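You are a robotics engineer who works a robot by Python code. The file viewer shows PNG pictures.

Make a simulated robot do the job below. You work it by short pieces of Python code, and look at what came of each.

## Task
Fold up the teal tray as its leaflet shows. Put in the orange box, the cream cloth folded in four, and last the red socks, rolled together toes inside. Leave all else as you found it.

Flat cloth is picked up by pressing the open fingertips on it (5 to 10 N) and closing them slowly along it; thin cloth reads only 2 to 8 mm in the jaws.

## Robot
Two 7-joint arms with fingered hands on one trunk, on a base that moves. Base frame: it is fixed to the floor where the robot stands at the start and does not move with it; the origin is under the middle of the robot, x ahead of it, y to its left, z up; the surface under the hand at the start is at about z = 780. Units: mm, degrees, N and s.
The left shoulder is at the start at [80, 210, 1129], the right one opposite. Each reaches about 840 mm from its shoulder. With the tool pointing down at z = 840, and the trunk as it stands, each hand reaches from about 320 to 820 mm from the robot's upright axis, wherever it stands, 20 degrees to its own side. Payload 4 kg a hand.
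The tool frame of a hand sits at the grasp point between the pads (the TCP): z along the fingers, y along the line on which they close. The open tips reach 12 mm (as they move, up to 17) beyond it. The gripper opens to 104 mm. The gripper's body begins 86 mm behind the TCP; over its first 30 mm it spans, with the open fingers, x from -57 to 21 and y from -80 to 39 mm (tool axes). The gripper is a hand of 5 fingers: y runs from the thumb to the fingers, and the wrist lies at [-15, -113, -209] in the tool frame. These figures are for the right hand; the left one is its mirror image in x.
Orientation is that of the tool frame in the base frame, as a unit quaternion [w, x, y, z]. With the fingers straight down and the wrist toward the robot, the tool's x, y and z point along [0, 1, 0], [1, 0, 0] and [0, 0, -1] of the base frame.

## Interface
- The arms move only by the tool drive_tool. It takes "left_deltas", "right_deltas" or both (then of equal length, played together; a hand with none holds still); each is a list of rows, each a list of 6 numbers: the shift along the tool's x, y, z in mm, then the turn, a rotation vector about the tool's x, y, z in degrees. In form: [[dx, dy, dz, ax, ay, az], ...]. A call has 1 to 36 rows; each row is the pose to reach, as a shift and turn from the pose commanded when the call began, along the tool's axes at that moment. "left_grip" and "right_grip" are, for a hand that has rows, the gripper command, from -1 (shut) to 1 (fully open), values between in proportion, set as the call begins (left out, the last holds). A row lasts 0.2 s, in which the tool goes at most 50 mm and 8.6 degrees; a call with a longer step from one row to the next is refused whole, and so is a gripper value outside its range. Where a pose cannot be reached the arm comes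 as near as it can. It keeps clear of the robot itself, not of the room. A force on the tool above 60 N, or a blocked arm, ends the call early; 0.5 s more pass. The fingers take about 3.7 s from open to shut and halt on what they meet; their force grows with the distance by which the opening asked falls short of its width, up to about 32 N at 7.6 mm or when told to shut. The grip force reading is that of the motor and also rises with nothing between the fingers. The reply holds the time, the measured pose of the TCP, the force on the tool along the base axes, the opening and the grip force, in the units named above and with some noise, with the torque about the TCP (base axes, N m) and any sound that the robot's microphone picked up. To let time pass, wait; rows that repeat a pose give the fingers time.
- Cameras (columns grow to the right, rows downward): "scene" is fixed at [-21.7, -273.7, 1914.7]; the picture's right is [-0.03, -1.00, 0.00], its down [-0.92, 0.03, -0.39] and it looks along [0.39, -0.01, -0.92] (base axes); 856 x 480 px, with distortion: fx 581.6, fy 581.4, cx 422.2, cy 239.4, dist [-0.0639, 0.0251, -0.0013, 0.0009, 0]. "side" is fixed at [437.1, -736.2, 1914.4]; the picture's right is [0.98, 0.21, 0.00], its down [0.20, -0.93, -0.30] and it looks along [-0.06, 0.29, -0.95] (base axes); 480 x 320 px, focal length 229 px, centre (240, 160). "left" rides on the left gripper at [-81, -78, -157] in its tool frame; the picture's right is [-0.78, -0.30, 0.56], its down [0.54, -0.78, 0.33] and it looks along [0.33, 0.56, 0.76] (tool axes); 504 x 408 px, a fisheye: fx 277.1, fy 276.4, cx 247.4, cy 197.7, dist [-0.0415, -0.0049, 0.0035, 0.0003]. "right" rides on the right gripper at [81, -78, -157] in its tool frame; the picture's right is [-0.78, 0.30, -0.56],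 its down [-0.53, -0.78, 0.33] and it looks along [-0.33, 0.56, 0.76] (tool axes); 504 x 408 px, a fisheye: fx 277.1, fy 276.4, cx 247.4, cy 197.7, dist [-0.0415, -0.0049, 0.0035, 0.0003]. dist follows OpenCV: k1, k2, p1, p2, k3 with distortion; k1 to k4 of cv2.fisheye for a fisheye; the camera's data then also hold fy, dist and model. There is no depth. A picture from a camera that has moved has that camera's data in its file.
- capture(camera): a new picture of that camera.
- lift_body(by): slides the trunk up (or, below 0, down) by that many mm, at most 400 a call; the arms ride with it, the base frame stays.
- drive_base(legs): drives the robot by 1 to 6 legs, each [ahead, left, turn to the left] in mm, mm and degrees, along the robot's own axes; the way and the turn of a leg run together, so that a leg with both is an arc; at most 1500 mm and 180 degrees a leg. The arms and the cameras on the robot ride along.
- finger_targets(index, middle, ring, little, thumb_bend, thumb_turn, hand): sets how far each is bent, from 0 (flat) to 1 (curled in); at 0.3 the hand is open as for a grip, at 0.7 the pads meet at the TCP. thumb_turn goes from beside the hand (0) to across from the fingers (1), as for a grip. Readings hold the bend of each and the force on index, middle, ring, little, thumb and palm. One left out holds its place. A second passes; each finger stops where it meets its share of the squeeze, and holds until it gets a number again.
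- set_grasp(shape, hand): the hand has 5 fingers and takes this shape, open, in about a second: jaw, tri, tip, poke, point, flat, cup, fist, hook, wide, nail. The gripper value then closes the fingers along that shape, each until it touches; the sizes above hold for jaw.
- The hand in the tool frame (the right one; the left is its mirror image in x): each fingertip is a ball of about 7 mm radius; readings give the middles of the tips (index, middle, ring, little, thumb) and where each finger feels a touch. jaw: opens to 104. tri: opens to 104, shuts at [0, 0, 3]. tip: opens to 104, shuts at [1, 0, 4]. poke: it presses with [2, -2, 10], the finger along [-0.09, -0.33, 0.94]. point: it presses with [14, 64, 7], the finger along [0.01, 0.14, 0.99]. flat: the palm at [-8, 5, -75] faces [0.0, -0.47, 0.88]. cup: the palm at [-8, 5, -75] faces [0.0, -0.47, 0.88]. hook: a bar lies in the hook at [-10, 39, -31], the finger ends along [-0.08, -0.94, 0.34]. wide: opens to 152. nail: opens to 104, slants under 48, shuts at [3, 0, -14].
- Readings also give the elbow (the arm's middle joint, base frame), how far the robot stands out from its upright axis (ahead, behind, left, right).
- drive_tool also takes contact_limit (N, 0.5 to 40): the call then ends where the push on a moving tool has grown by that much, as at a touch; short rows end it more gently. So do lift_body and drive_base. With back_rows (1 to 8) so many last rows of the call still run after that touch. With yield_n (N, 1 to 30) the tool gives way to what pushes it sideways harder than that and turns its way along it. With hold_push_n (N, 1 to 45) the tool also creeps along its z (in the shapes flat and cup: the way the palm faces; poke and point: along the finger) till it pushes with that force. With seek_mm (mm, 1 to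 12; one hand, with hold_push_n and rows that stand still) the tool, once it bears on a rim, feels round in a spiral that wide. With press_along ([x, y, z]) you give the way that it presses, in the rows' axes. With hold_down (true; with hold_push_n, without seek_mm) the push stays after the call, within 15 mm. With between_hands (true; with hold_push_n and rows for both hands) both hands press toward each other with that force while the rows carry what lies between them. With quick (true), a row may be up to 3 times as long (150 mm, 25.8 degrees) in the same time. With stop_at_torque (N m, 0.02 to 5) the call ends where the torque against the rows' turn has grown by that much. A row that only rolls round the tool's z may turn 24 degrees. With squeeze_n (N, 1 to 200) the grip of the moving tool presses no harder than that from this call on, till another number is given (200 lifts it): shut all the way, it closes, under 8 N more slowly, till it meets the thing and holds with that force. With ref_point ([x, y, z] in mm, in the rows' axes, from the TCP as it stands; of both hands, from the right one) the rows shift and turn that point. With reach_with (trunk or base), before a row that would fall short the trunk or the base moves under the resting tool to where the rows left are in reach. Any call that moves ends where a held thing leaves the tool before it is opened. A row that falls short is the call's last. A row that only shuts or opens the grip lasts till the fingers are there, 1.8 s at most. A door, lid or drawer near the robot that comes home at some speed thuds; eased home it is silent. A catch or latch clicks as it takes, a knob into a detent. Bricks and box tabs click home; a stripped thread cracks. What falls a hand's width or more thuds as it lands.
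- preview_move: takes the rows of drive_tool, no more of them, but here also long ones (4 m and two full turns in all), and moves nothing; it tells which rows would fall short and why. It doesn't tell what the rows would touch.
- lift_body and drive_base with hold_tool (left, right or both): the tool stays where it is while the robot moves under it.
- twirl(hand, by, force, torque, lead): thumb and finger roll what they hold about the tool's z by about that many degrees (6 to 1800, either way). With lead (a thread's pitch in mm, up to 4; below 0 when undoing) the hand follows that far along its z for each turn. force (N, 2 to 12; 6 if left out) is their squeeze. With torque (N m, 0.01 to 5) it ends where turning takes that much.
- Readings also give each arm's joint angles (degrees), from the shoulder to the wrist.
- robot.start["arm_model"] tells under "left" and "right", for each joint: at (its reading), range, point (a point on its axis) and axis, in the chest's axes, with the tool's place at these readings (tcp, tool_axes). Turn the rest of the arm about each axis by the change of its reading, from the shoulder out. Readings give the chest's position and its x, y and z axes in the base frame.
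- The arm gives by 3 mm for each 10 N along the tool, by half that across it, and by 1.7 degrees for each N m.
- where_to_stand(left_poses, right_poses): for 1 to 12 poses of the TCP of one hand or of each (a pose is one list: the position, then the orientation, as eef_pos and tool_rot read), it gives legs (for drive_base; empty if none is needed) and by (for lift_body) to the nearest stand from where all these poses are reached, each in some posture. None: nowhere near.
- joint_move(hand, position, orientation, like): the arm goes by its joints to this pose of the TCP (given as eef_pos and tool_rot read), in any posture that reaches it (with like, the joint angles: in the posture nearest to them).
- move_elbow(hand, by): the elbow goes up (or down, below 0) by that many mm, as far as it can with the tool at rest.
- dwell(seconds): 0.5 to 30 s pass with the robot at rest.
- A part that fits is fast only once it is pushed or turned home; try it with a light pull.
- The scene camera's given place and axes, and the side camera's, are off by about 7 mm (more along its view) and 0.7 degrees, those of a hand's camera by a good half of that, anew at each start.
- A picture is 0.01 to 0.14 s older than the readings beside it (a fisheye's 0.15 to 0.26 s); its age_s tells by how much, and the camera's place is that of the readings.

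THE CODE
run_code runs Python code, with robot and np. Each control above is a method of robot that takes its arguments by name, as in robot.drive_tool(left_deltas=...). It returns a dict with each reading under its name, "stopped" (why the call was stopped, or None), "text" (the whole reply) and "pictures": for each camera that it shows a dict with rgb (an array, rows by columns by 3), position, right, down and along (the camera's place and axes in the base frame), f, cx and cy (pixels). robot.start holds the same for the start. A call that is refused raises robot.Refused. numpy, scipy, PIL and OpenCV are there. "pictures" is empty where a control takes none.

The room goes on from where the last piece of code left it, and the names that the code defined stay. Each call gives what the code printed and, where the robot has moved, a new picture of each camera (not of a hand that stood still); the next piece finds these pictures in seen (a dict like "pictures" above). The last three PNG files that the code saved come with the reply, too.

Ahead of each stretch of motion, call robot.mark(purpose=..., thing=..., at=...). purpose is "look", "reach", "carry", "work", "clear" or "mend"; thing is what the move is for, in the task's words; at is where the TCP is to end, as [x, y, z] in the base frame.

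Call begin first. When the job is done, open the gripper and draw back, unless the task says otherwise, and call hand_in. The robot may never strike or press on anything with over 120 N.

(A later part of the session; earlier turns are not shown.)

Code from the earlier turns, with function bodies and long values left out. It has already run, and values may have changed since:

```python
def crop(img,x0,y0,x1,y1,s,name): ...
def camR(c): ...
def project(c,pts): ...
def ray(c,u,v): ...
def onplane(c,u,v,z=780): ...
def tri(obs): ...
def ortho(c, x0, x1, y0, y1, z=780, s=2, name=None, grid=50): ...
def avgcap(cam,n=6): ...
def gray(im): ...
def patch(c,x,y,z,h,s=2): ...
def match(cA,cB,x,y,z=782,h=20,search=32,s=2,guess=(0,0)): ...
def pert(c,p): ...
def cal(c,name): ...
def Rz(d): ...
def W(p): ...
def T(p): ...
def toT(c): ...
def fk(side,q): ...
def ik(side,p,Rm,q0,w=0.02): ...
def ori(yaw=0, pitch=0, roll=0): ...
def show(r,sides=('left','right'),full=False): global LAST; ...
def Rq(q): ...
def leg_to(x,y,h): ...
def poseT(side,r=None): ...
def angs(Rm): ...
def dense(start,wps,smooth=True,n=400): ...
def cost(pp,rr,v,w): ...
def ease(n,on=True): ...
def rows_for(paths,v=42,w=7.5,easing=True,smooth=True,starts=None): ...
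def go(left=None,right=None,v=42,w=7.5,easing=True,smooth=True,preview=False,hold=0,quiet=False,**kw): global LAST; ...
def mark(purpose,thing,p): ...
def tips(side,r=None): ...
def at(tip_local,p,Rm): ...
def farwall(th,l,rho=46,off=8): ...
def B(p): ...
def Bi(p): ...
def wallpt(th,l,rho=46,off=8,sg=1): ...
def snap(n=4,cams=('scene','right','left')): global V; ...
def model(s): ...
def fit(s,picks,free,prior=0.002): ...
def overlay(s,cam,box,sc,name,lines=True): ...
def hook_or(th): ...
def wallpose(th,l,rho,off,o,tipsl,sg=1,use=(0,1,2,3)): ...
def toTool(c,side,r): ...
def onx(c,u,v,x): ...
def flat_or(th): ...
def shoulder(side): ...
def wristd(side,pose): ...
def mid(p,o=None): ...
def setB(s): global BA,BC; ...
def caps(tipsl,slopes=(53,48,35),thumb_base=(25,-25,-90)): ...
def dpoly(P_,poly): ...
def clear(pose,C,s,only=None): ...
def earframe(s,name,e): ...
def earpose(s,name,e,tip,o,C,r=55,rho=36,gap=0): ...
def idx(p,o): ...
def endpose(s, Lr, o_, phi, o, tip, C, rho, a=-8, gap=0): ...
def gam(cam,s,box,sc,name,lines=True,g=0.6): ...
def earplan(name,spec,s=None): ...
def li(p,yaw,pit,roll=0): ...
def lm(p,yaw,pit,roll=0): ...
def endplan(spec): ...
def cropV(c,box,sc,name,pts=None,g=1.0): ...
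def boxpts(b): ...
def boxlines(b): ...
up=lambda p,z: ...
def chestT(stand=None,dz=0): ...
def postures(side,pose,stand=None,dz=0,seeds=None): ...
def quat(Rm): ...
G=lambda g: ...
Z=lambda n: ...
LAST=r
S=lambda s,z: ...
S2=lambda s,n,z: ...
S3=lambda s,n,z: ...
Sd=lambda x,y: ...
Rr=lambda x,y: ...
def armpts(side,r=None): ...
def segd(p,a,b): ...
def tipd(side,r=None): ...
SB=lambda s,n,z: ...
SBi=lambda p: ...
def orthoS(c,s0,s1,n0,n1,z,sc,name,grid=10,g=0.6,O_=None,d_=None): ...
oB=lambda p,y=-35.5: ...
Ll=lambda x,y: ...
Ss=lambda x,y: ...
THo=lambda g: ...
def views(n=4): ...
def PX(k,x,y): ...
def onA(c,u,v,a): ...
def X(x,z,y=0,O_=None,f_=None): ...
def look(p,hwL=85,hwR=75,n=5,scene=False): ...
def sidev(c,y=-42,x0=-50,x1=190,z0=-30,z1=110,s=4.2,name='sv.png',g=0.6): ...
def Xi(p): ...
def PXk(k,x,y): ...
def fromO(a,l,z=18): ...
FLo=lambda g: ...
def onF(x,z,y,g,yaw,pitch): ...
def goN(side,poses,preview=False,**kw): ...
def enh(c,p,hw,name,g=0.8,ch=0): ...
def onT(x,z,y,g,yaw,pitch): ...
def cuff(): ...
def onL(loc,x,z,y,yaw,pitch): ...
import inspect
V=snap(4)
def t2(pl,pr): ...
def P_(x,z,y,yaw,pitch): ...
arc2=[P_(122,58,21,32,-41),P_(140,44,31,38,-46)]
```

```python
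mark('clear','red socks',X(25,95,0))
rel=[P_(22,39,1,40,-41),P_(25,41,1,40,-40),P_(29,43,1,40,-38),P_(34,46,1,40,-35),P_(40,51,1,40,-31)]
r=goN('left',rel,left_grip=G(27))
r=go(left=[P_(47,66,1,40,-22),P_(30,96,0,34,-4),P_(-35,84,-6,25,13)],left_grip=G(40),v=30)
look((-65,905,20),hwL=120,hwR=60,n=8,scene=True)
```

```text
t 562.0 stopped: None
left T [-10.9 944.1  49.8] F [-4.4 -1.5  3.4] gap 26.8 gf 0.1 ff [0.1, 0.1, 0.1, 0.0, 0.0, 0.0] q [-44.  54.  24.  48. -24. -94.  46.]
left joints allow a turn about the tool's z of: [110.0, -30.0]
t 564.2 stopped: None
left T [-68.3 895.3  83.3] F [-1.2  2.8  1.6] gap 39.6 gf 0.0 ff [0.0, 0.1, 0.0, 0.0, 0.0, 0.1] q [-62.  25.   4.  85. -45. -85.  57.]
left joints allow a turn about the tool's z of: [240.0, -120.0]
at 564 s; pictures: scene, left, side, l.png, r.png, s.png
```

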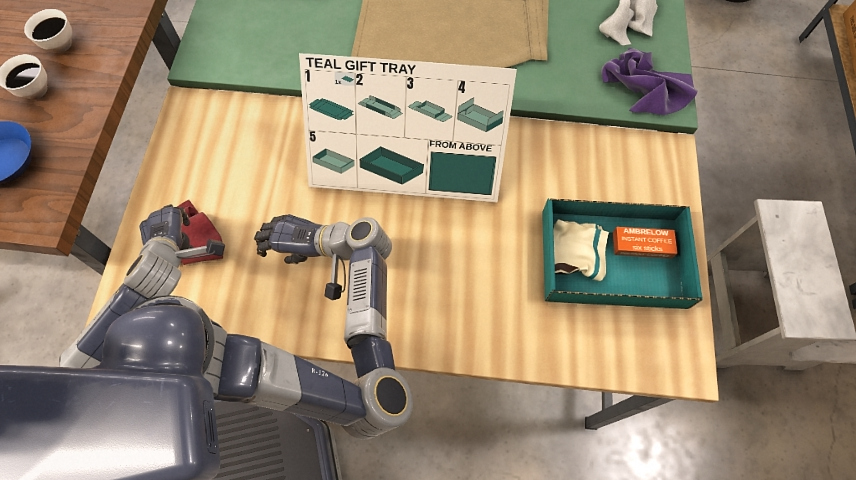

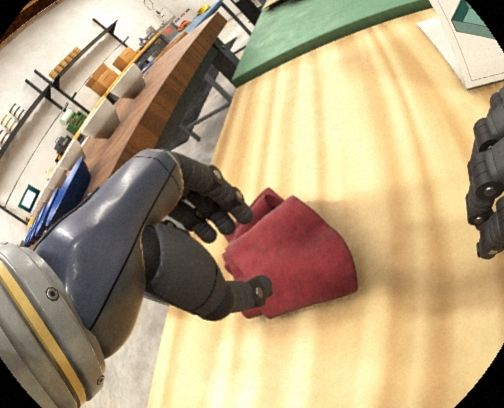

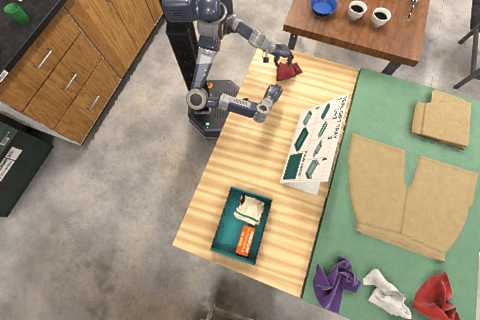

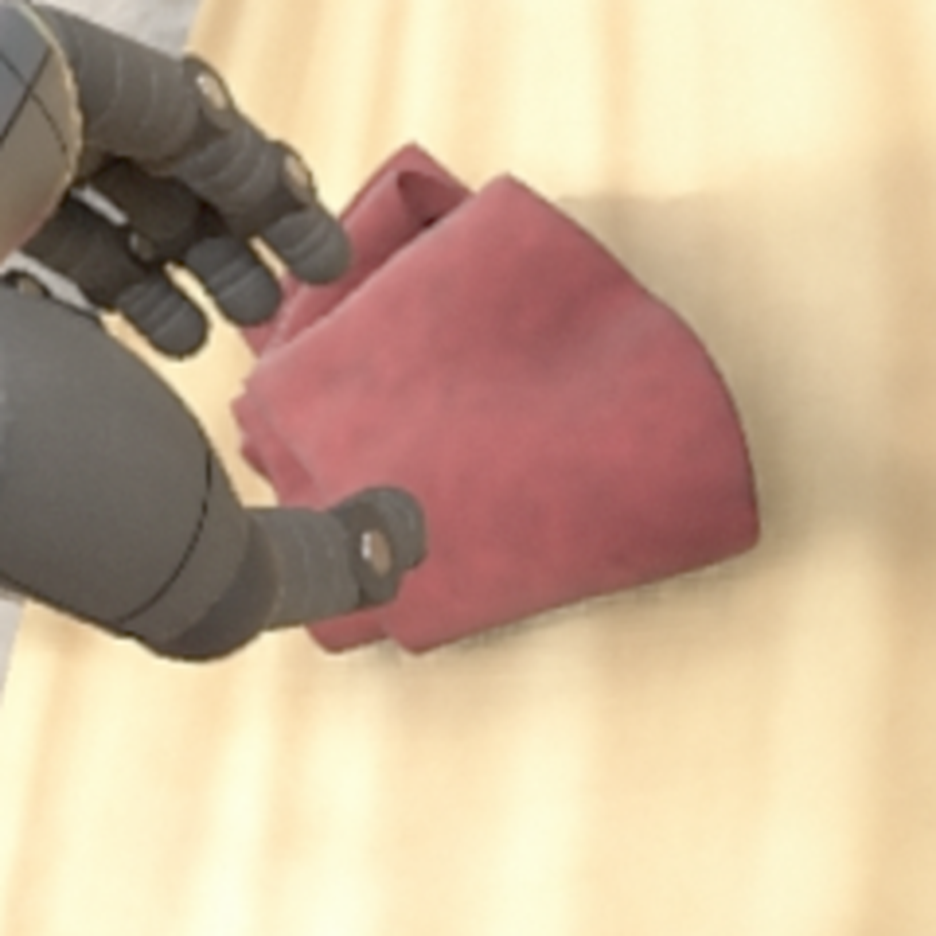

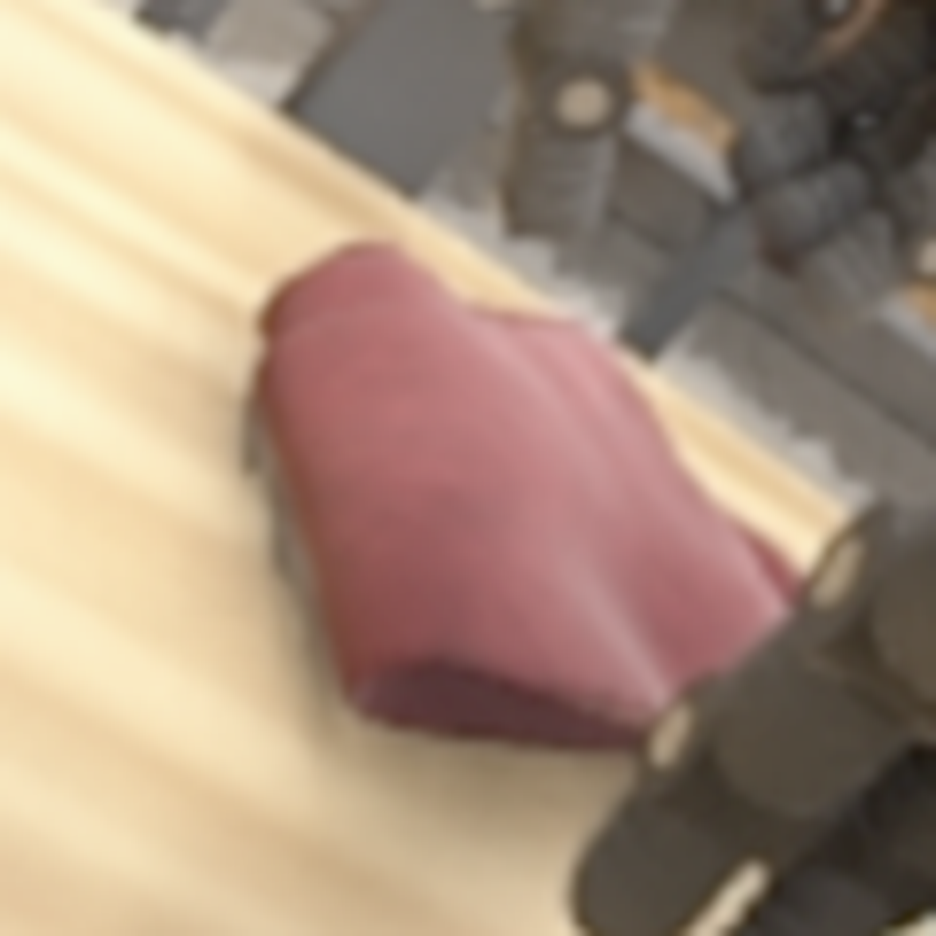

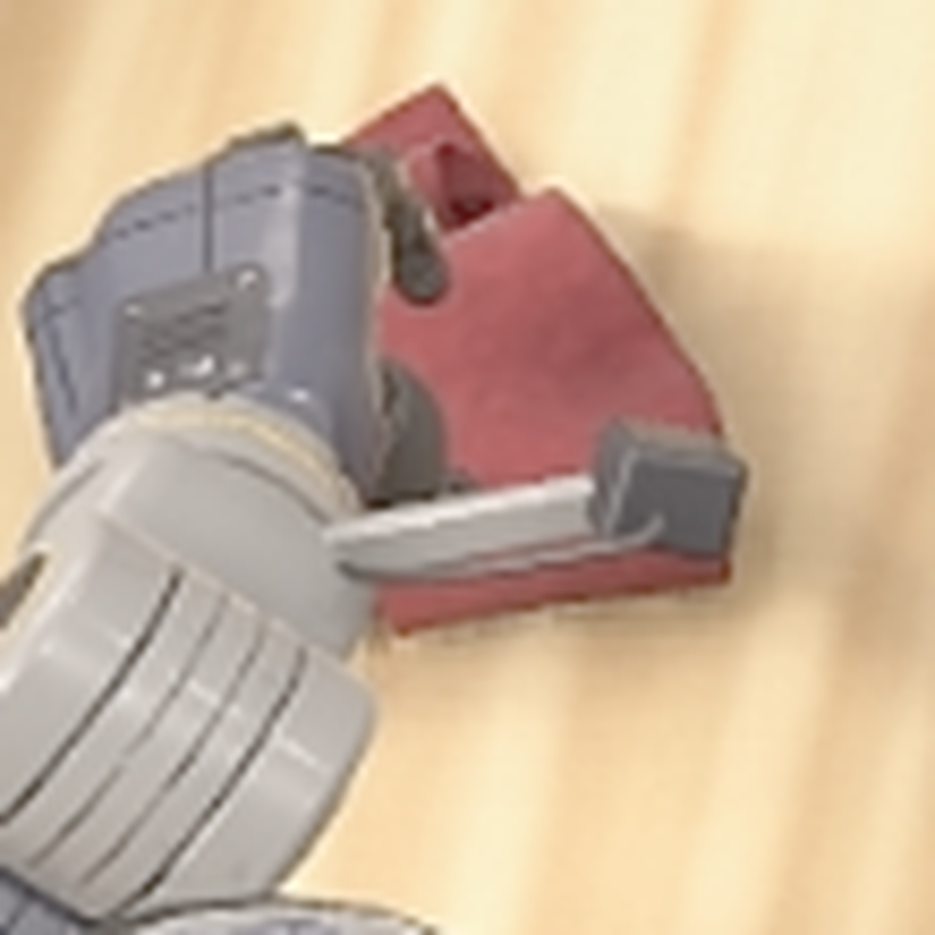

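```python
ortho(V['left'],-150,80,790,1030,22,3.8,'o2.png',20)
for nm,pl,ps in (('front R',(505,175),(555,190)),('rear R',(755,545),(728,580)),('rear L B',(415,655),(402,632)),('cuff',(412,143),(437,86)),('hump',(402,175),(450,148))):
    print(nm,tri([PXk('left',*pl),PXk('scene',*ps)]))
print(tri([PXk('left',757,540),PXk('right',350,695)]), tri([PXk('left',415,655),PXk('right',262,370)]),tri([PXk('left',690,330),PXk('right',560,690)]))
O=np.array([-100.,890.]); fd=22
sidev(V['right'],y=0,x0=-30,x1=130,z0=-35,z1=70,s=6.0,name='sv.png',g=0.6)
```

```text
front R (array([ 13.69703557, 905.39516879,  21.81494838]), [0.09141829676777027, 0.09141829676781768])
rear R (array([-81.53113845, 840.08498286,   8.68056642]), [0.6856352084197965, 0.6856352084196947])
rear L B (array([-108.08650625,  912.24851605,   19.95226013]), [0.05491178184894643, 0.054911781849014546])
cuff (array([ 48.06119179, 953.74117108,   3.08312354]), [0.2758058421721694, 0.2758058421723395])
hump (array([ 18.97813177, 934.35463414,  26.73681943]), [1.6210466854790373, 1.6210466854791106])
(array([-79.55939914, 841.27369914,   5.33406711]), [0.496847346226763, 0.4968473462266618]) (array([-105.09399387,  919.7975369 ,    8.89782151]), [1.598337676483711, 1.5983376764837767]) (array([-42.66271533, 854.68793499,  19.05655884]), [6.1147352672734225, 6.114735267273485])
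at 564 s; pictures: o2.png, sv.png
```

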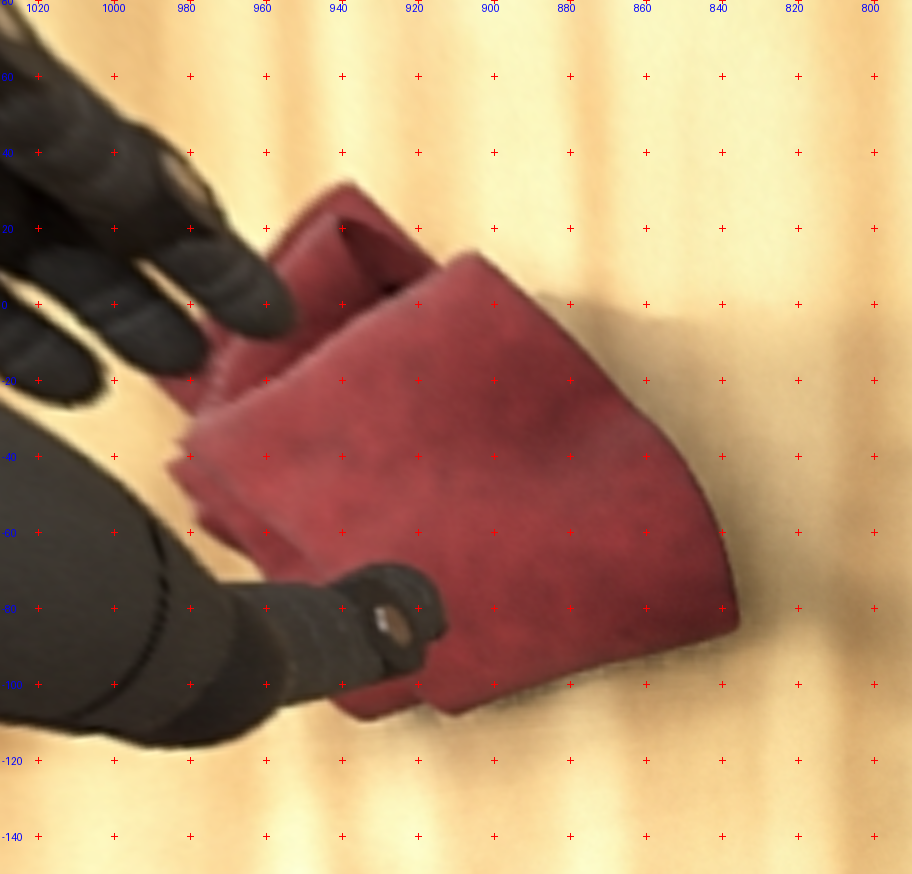

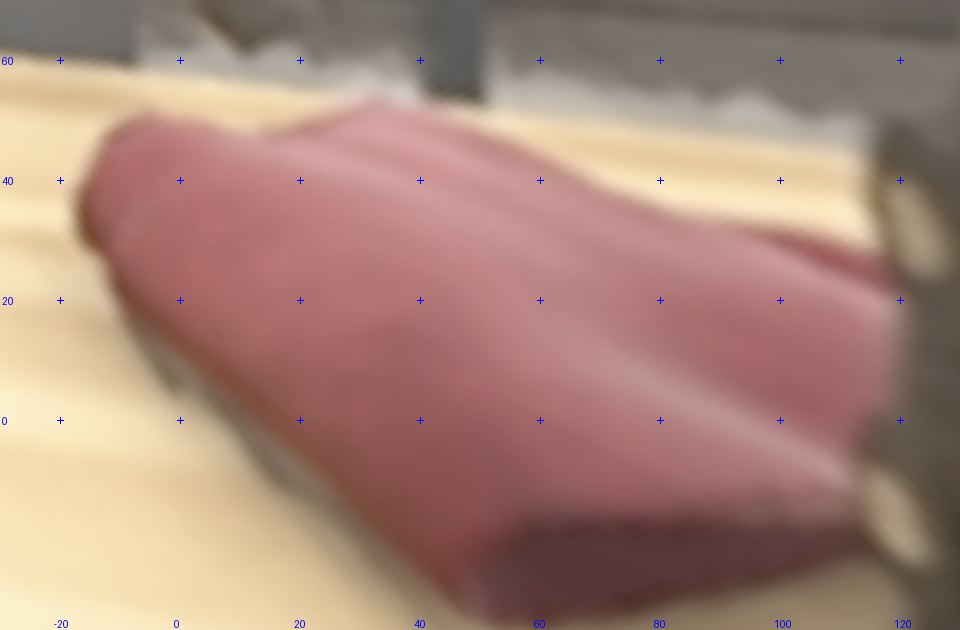

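```python
O=np.array([-99.,897.]); fd=24
mark('reach','red socks',X(20,20,0))
a=onF(55,62,2,54,24,13); b=onF(55,25,2,54,24,12.5)
r=go(left=[a,b],v=18,left_grip=G(55),hold=2)
print(Xi(tips('left')))
look(X(30,18,-10),hwL=100,hwR=58,n=6)
```

```text
t 565.7 stopped: None
left T [-80.8 904.5  20.5] F [-1.5  2.4  4.7] gap 54.6 gf 0.0 ff [0.0, 0.1, 0.0, 0.0, 0.0, 0.1] q [-62.  19.   3.  82. -45. -77.  63.]
left joints allow a turn about the tool's z of: [230.0, -120.0]
[[ 54.9  -6.4  24.1]
 [ 54.   10.6  23.6]
 [ 54.6  27.5  27.8]
 [ 53.1  42.2  40.4]
 [-14.   -0.5  10.9]]
at 566 s; pictures: scene, left, side, l.png, r.png
```

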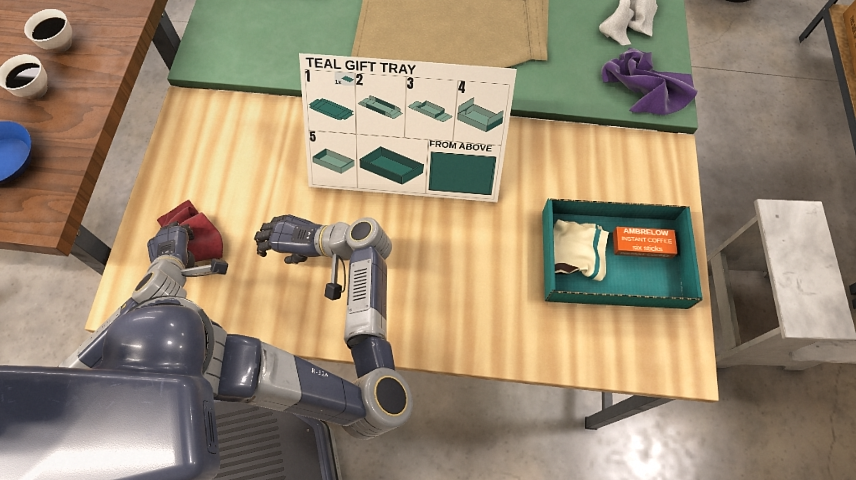

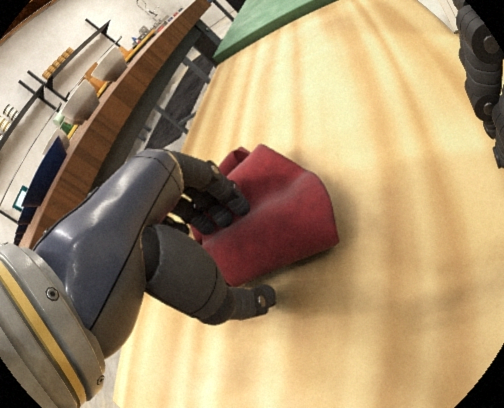

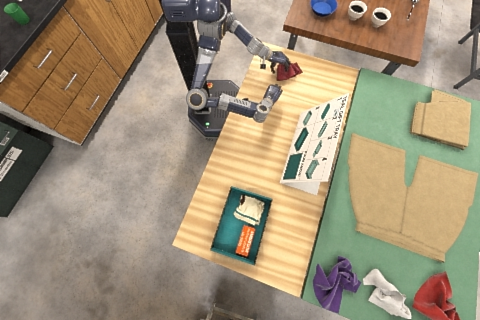

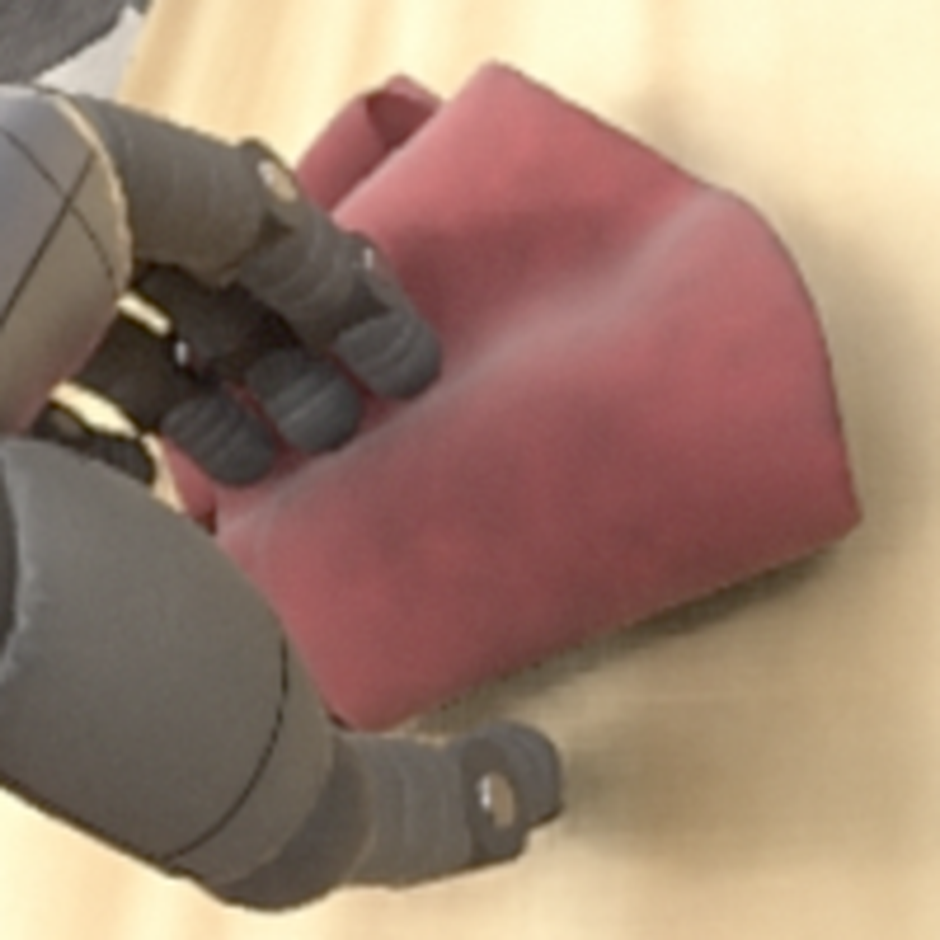

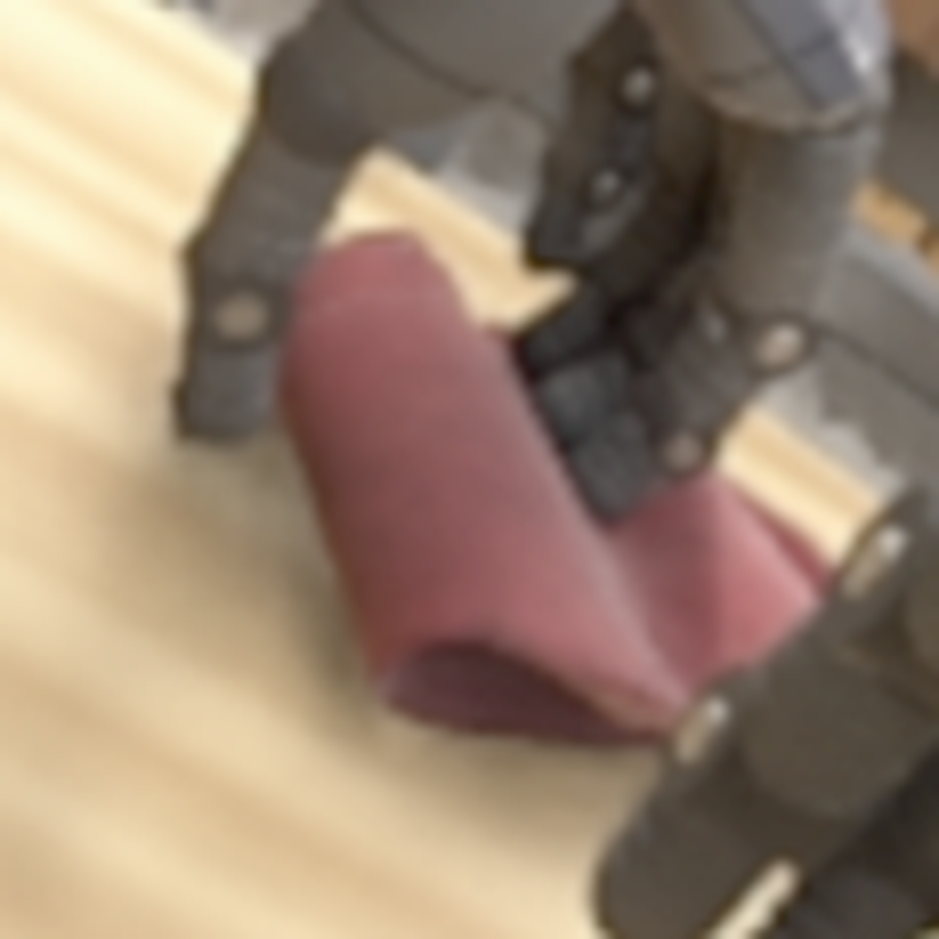

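```python
mark('reach','red socks',X(46,24,0))
seq=[(50,23,12),(44.5,22,12),(39,21.5,12.5),(33.5,21,13),(28,21,13),(22.5,21,12),(17,21,8),(12,21,3),(8,21,-1),(7,21,-4),(7,21,-6),(7,21,-6)]
r=goN('left',[onF(56,z,2,g,24,p) for g,z,p in seq],left_grip=-1,squeeze_n=14)
print(tipd('left')); print(Xi(tips('left')))
look(X(45,20,-10),hwL=100,hwR=58,n=6)
```

```text
t 568.6 stopped: None
left T [-57.  914.3  26.3] F [-1.3  0.4  6.7] gap 2.5 gf 14.1 ff [0.0, 0.0, 0.0, 0.0, 0.0, 0.0] q [-56.  30.  12.  75. -29. -84.  46.]
left joints allow a turn about the tool's z of: [150.0, -80.0]
[25.3 26.  33.4]
[[53.3 -7.4 21.4]
 [51.   9.8 20.7]
 [46.7 25.2 25.9]
 [48.3 41.8 37.8]
 [28.6 -2.8 24.4]]
at 571 s; pictures: scene, left, side, l.png, r.png
```

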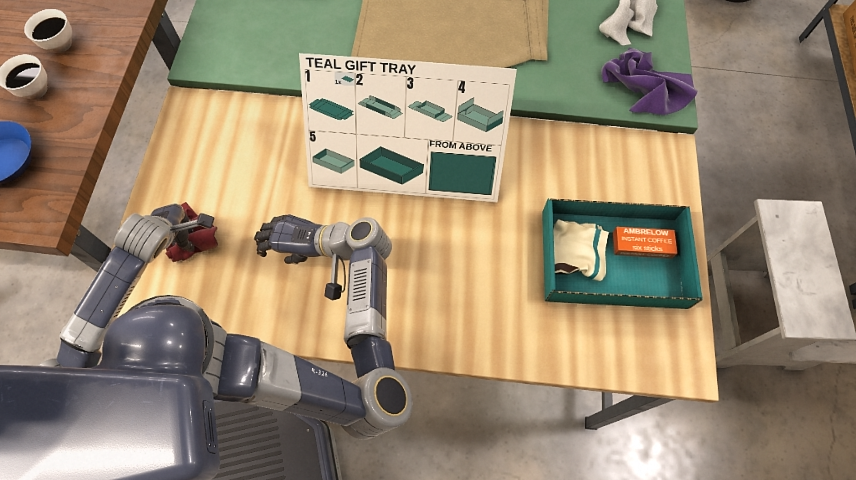

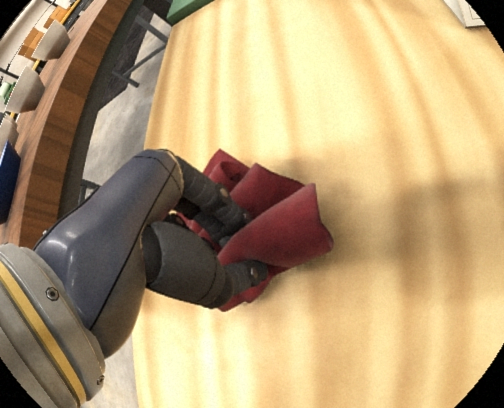

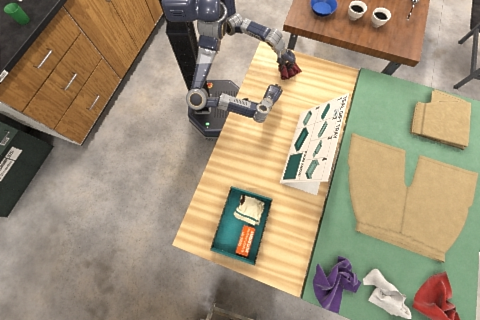

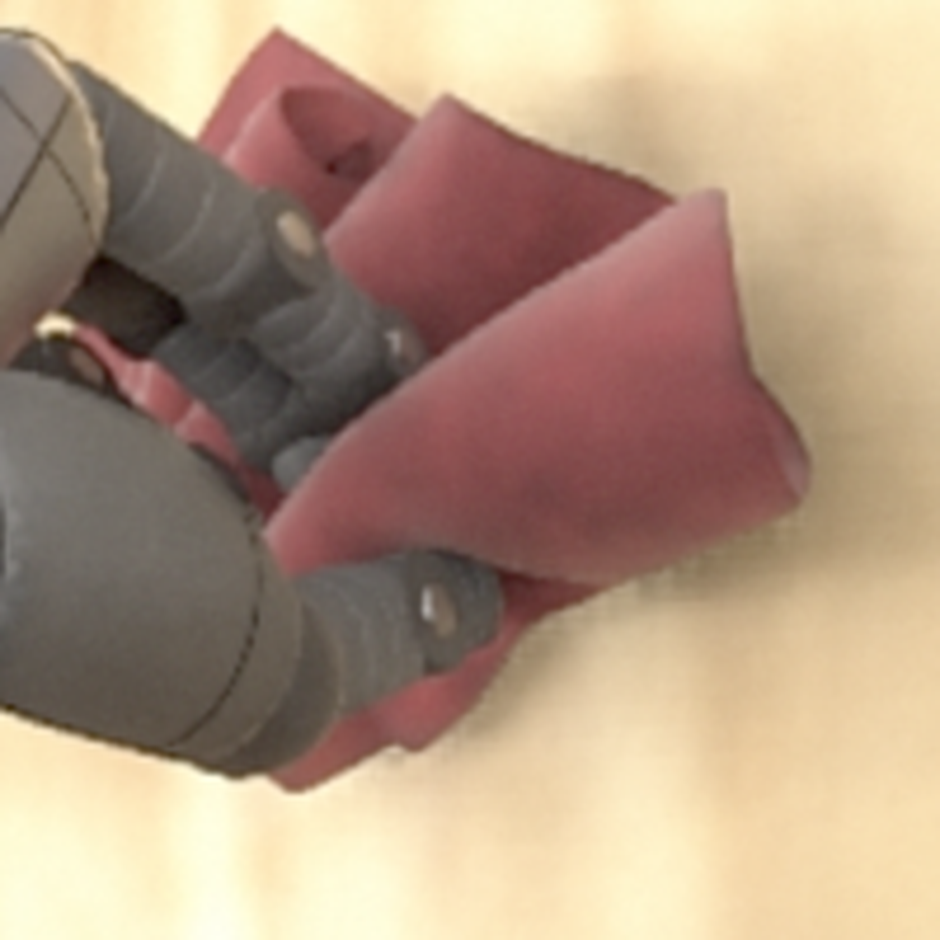

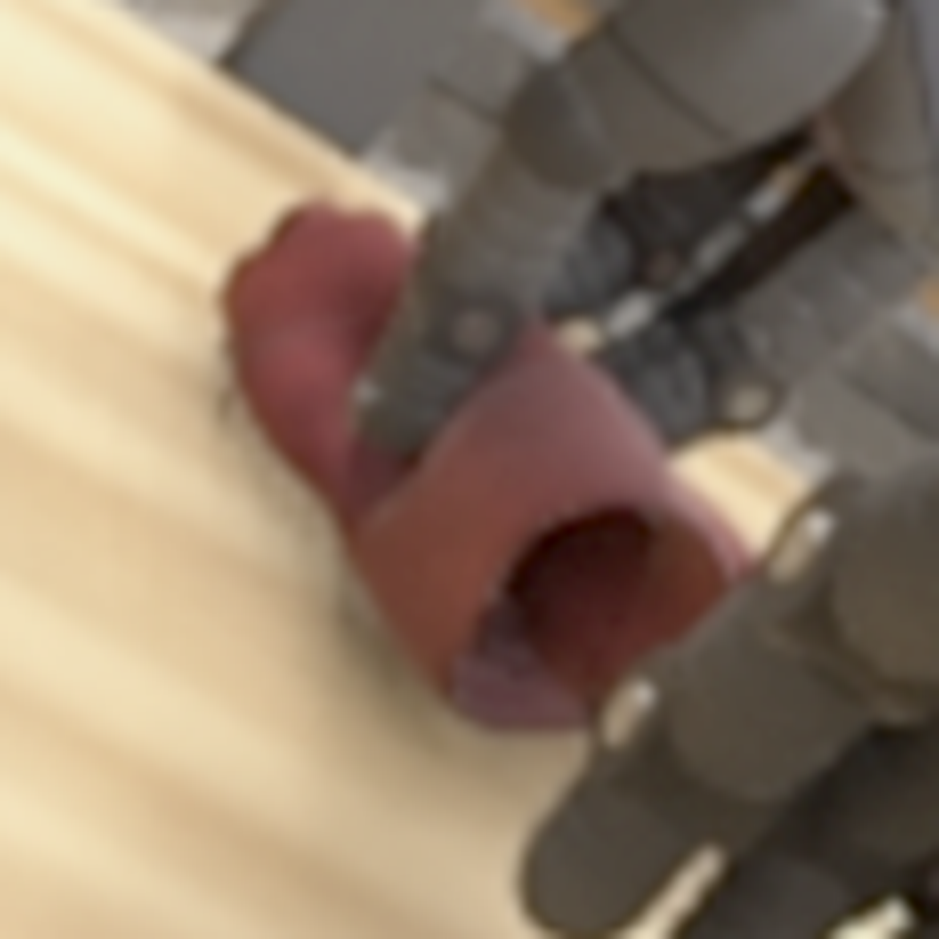

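```python
mark('carry','red socks',X(30,165,0))
r=go(left=[P_(52,55,0,23,-12),P_(50,100,0,20,-20),P_(30,165,0,18,-25)],v=22,w=5,squeeze_n=16)
print(tipd('left'))
look(X(25,115,0),hwL=110,hwR=85,n=6,scene=True)
```

```text
t 572.9 stopped: None
left T [-71.5 908.  164. ] F [ 2.8 -1.5  1.9] gap 0.0 gf 16.4 ff [0.1, 0.0, 0.0, 0.1, 0.0, 0.1] q [ -51.   52.   14.   74.  -21. -114.   28.]
left joints allow a turn about the tool's z of: [130.0, -70.0]
[23.5 24.5 33.5]
at 574 s; pictures: scene, left, side, l.png, r.png, s.png
```

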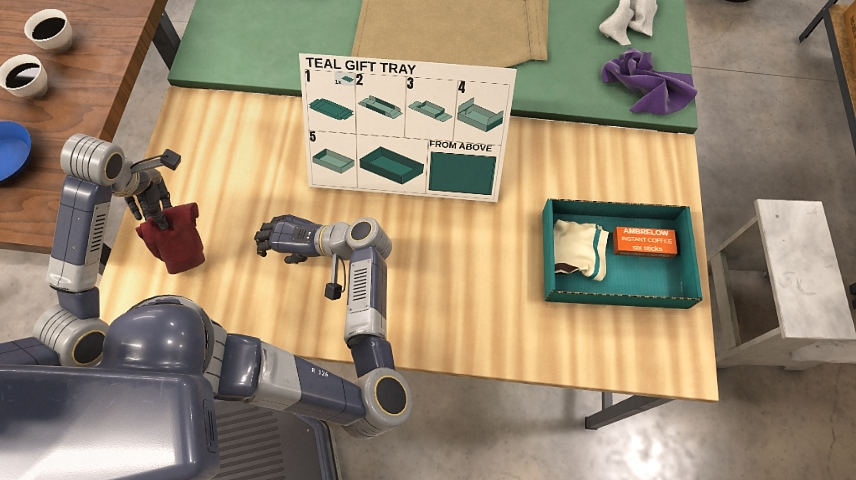

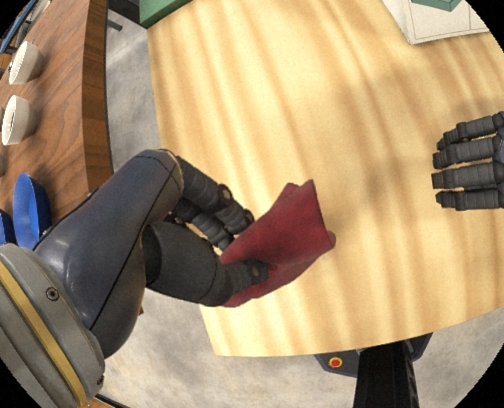

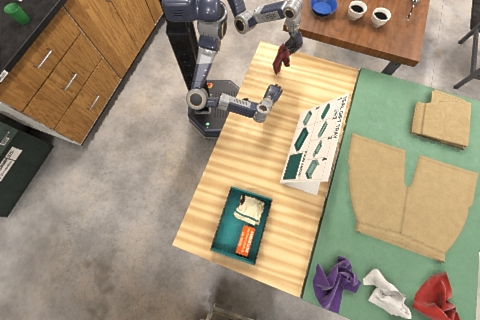

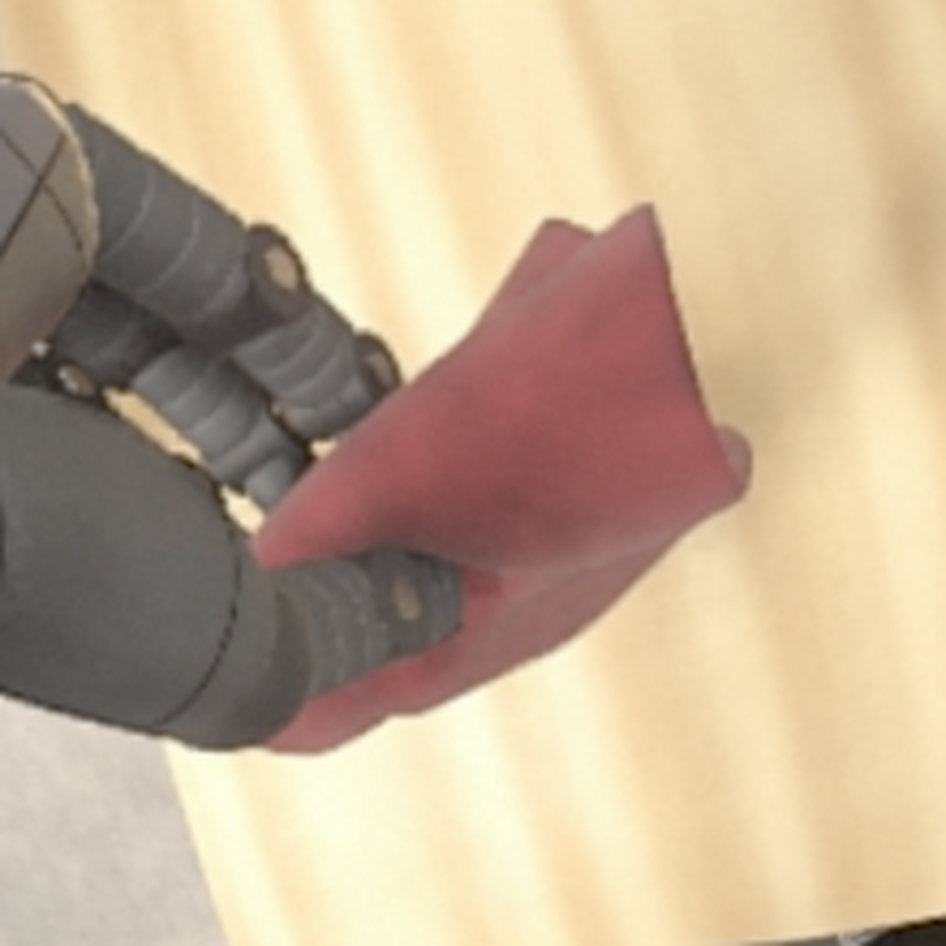

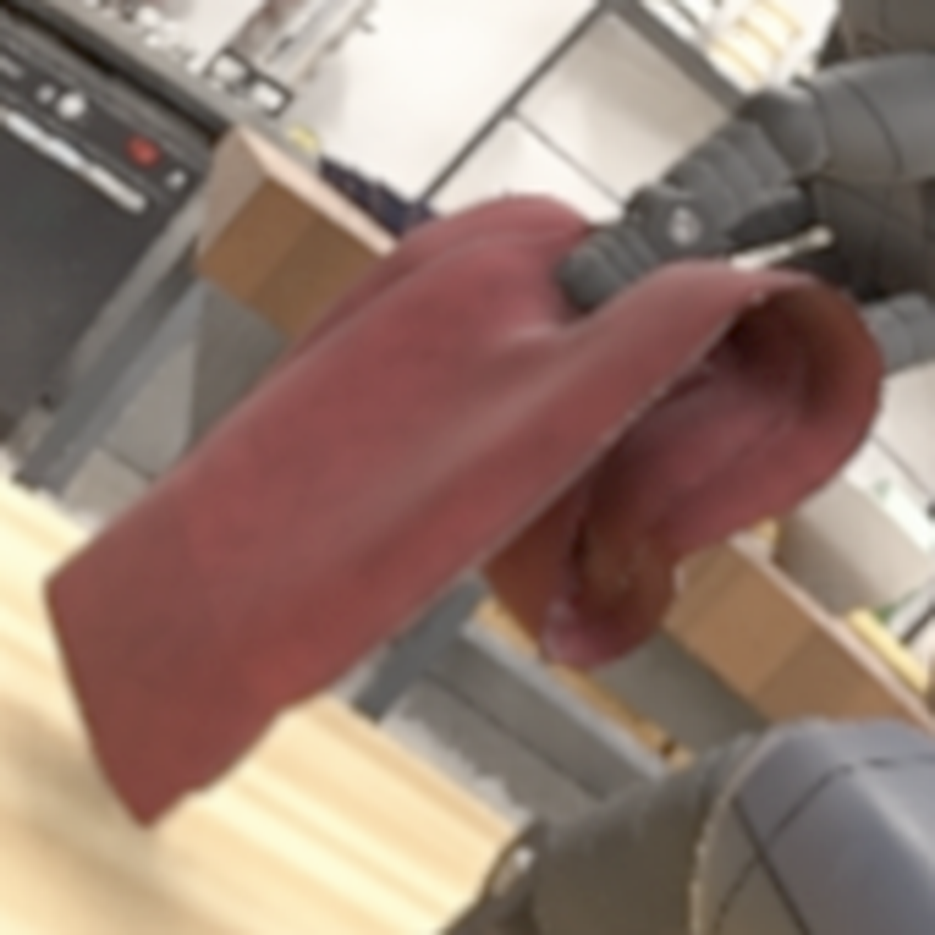

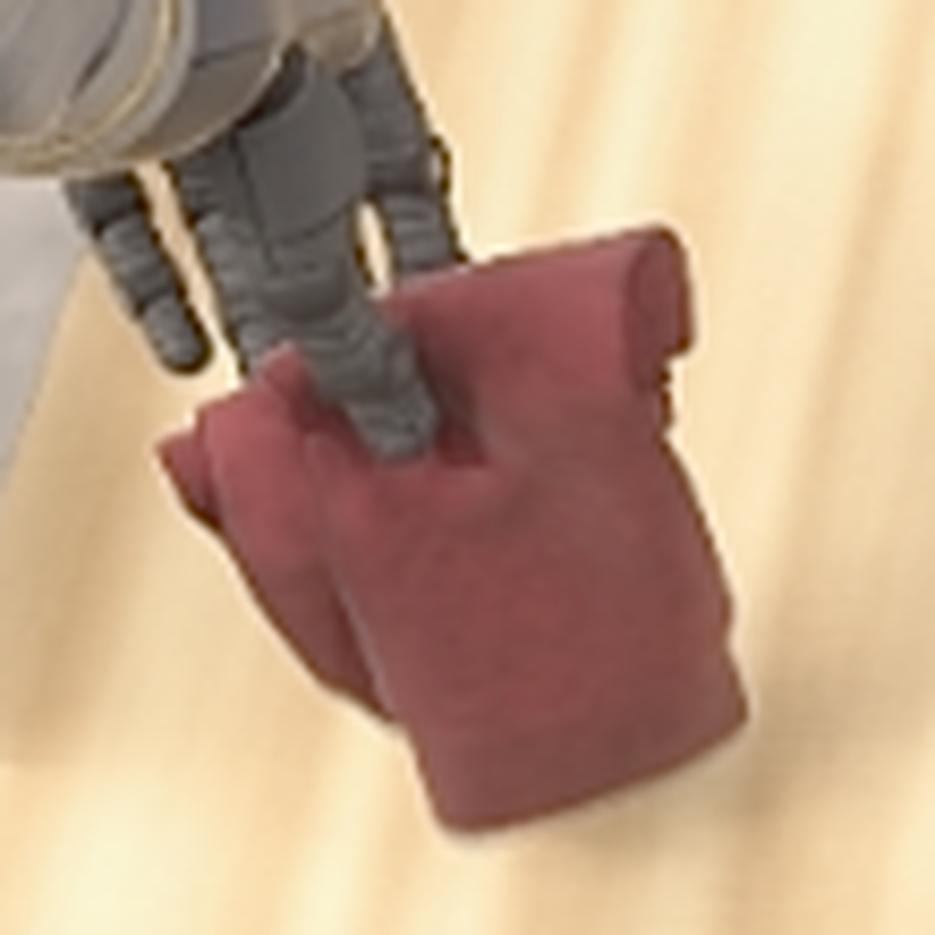

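```python
pL,RL=poseT('left')
O=pL[:2].copy(); fd=18
for nm,pr,ps in (('cuff R',(148,828),(748,712)),('cuff L',(46,585),(452,832)),('ear top R',(800,285),(655,232))):
    p,e=tri([PXk('right',*pr),PXk('scene',*ps)]); print(nm,Xi(p),np.round(e,1))
p,e=tri([PXk('right',595,668),PXk('left',548,220)]); print('loop bottom R',Xi(p),np.round(e,1))
p,e=tri([PXk('right',870,400),PXk('left',648,207)]); print('ear front R',Xi(p),np.round(e,1))
sidev(V['right'],y=-30,x0=-90,x1=70,z0=20,z1=210,s=4.6,name='sv.png',g=0.6)
print(B((-20,-68,50)),B((-100,-140,0)),B((100,140,0)))
r=LAST
print([k for k in r.keys()])
print(r['text'])
```

```text
cuff R [[-28.4 -26.3  13.3]] [0.1 0.1]
cuff L [[-52.7  42.5  27.9]] [0. 0.]
ear top R [[ -6.1 -62.  193.5]] [11.6 11.6]
loop bottom R [[ 32.2 -34.6 100. ]] [0.9 0.9]
ear front R [[ 12.6 -63.7 184. ]] [1.8 1.8]
[ -4.5930988  -51.98375004  53.        ] [ -81.75266429 -127.01975109    3.        ] [107.28410019 160.49564272   3.        ]
['stopped', 'text', 't', 'left_eef_pos', 'left_tool_rot', 'left_ft_force', 'left_wrist_torque', 'left_finger_gap', 'left_grip_force', 'left_shape', 'left_bend', 'left_finger forces', 'left_fingertips', 'left_joint angles', 'left_elbow', 'right_eef_pos', 'right_tool_rot', 'right_ft_force', 'right_wrist_torque', 'right_finger_gap', 'right_grip_force', 'right_shape', 'right_bend', 'right_finger forces', 'right_fingertips', 'right_joint angles', 'right_elbow', "left joints allow a turn about the tool's z of", 'trunk travel left (down, up)', 'robot x, y, heading', 'stands out', 'chest position', 'chest axes', 'pictures']
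t: 572.9
left_eef_pos: [464.9, 196.2, 944.0]
left_tool_rot: [-0.144, 0.625, 0.75, -0.163]
left_ft_force: [2.6, -1.9, 1.9]
left_wrist_torque: [0.55, 0.48, 0.04]
left_finger_gap: 0.0
left_grip_force: 16.4
left_shape: jaw
left_bend: [0.7, 0.7, 0.71, 0.72, 0.66, 1.0]
left_finger forces: [0.1, 0.0, 0.0, 0.1, 0.0, 0.1]
left_fingertips: [[-8.3, 7.2, 4.0], [12.6, 4.1, 4.2], [27.4, 0.1, 0.2], [43.2, 1.7, -11.5], [-2.1, -15.5, 3.5]]
left_joint angles: [-50.6, 51.9, 14.5, 73.7, -21.2, -113.8, 28.4]
left_elbow: [224.0, 292.0, 999.0]
right_eef_pos: [433.5, 4.8, 829.6]
right_tool_rot: [0.023, 0.115, 0.961, 0.251]
right_ft_force: [-0.3, -1.1, 0.1]
right_wrist_torque: [0.06, -0.08, 0.19]
right_finger_gap: 35.2
right_grip_force: 0.1
right_shape: jaw
right_bend: [0.56, 0.56, 0.56, 0.56, 0.56, 1.0]
right_finger forces: [0.0, 0.0, 0.1, 0.0, 0.1, 0.1]
right_fingertips: [[6.2, 25.2, 4.2], [-11.5, 25.2, 3.7], [-28.2, 25.6, -0.1], [-42.8, 27.9, -12.1], [-0.4, -26.3, 3.0]]
right_joint angles: [105.2, 50.2, -101.4, 84.3, 118.9, -73.5, -95.9]
right_elbow: [105.0, -206.0, 1010.0]
left joints allow a turn about the tool's z of: [130.0, -70.0]
trunk travel left (down, up): [-574.0, 266.0]
robot x, y, heading: [14.2, 213.7, 12.1]
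stands out: [510.0, 270.0, 300.0, 540.0]
chest position: [19.3, 212.4, 1199.2]
chest axes: [[0.9787, 0.2055, -0.0018], [-0.2055, 0.9787, 0.0018], [0.0021, -0.0014, 1.0]]
at 574 s; pictures: sv.png
```

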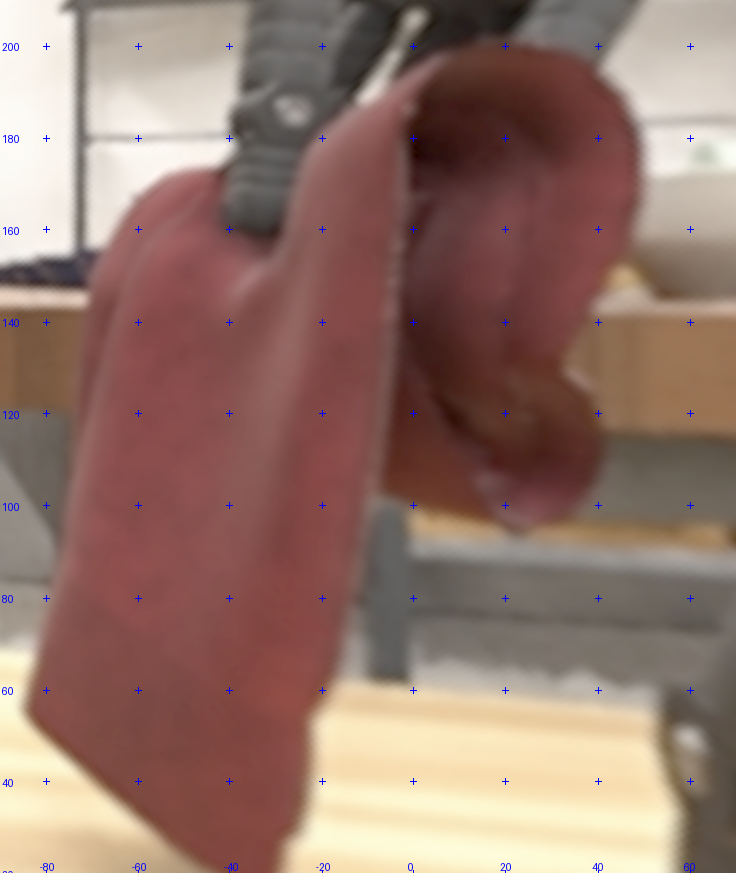

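```python
sd=robot.capture(camera='side'); 
print(type(sd), sd.keys() if isinstance(sd,dict) else '')
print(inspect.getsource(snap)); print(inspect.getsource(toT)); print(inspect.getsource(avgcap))
```

```text
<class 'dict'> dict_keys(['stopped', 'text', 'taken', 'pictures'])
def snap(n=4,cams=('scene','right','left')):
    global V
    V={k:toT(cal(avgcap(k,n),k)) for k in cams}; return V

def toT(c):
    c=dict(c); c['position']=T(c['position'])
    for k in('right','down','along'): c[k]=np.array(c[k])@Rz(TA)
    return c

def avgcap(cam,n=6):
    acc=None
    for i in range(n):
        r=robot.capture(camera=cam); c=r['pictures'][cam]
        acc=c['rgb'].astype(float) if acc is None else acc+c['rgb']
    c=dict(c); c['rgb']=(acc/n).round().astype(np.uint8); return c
at 574 s; pictures: none, as the robot has not moved
```

```python
snap(6); SD=toT(avgcap('side',6))
ortho(SD,-1200,200,-800,1200,-780,0.5,'o.png',200)
ortho(V['scene'],-130,150,-170,200,30,2.8,'o2.png',20)
```

```text
at 574 s; pictures: o.png, o2.png
```

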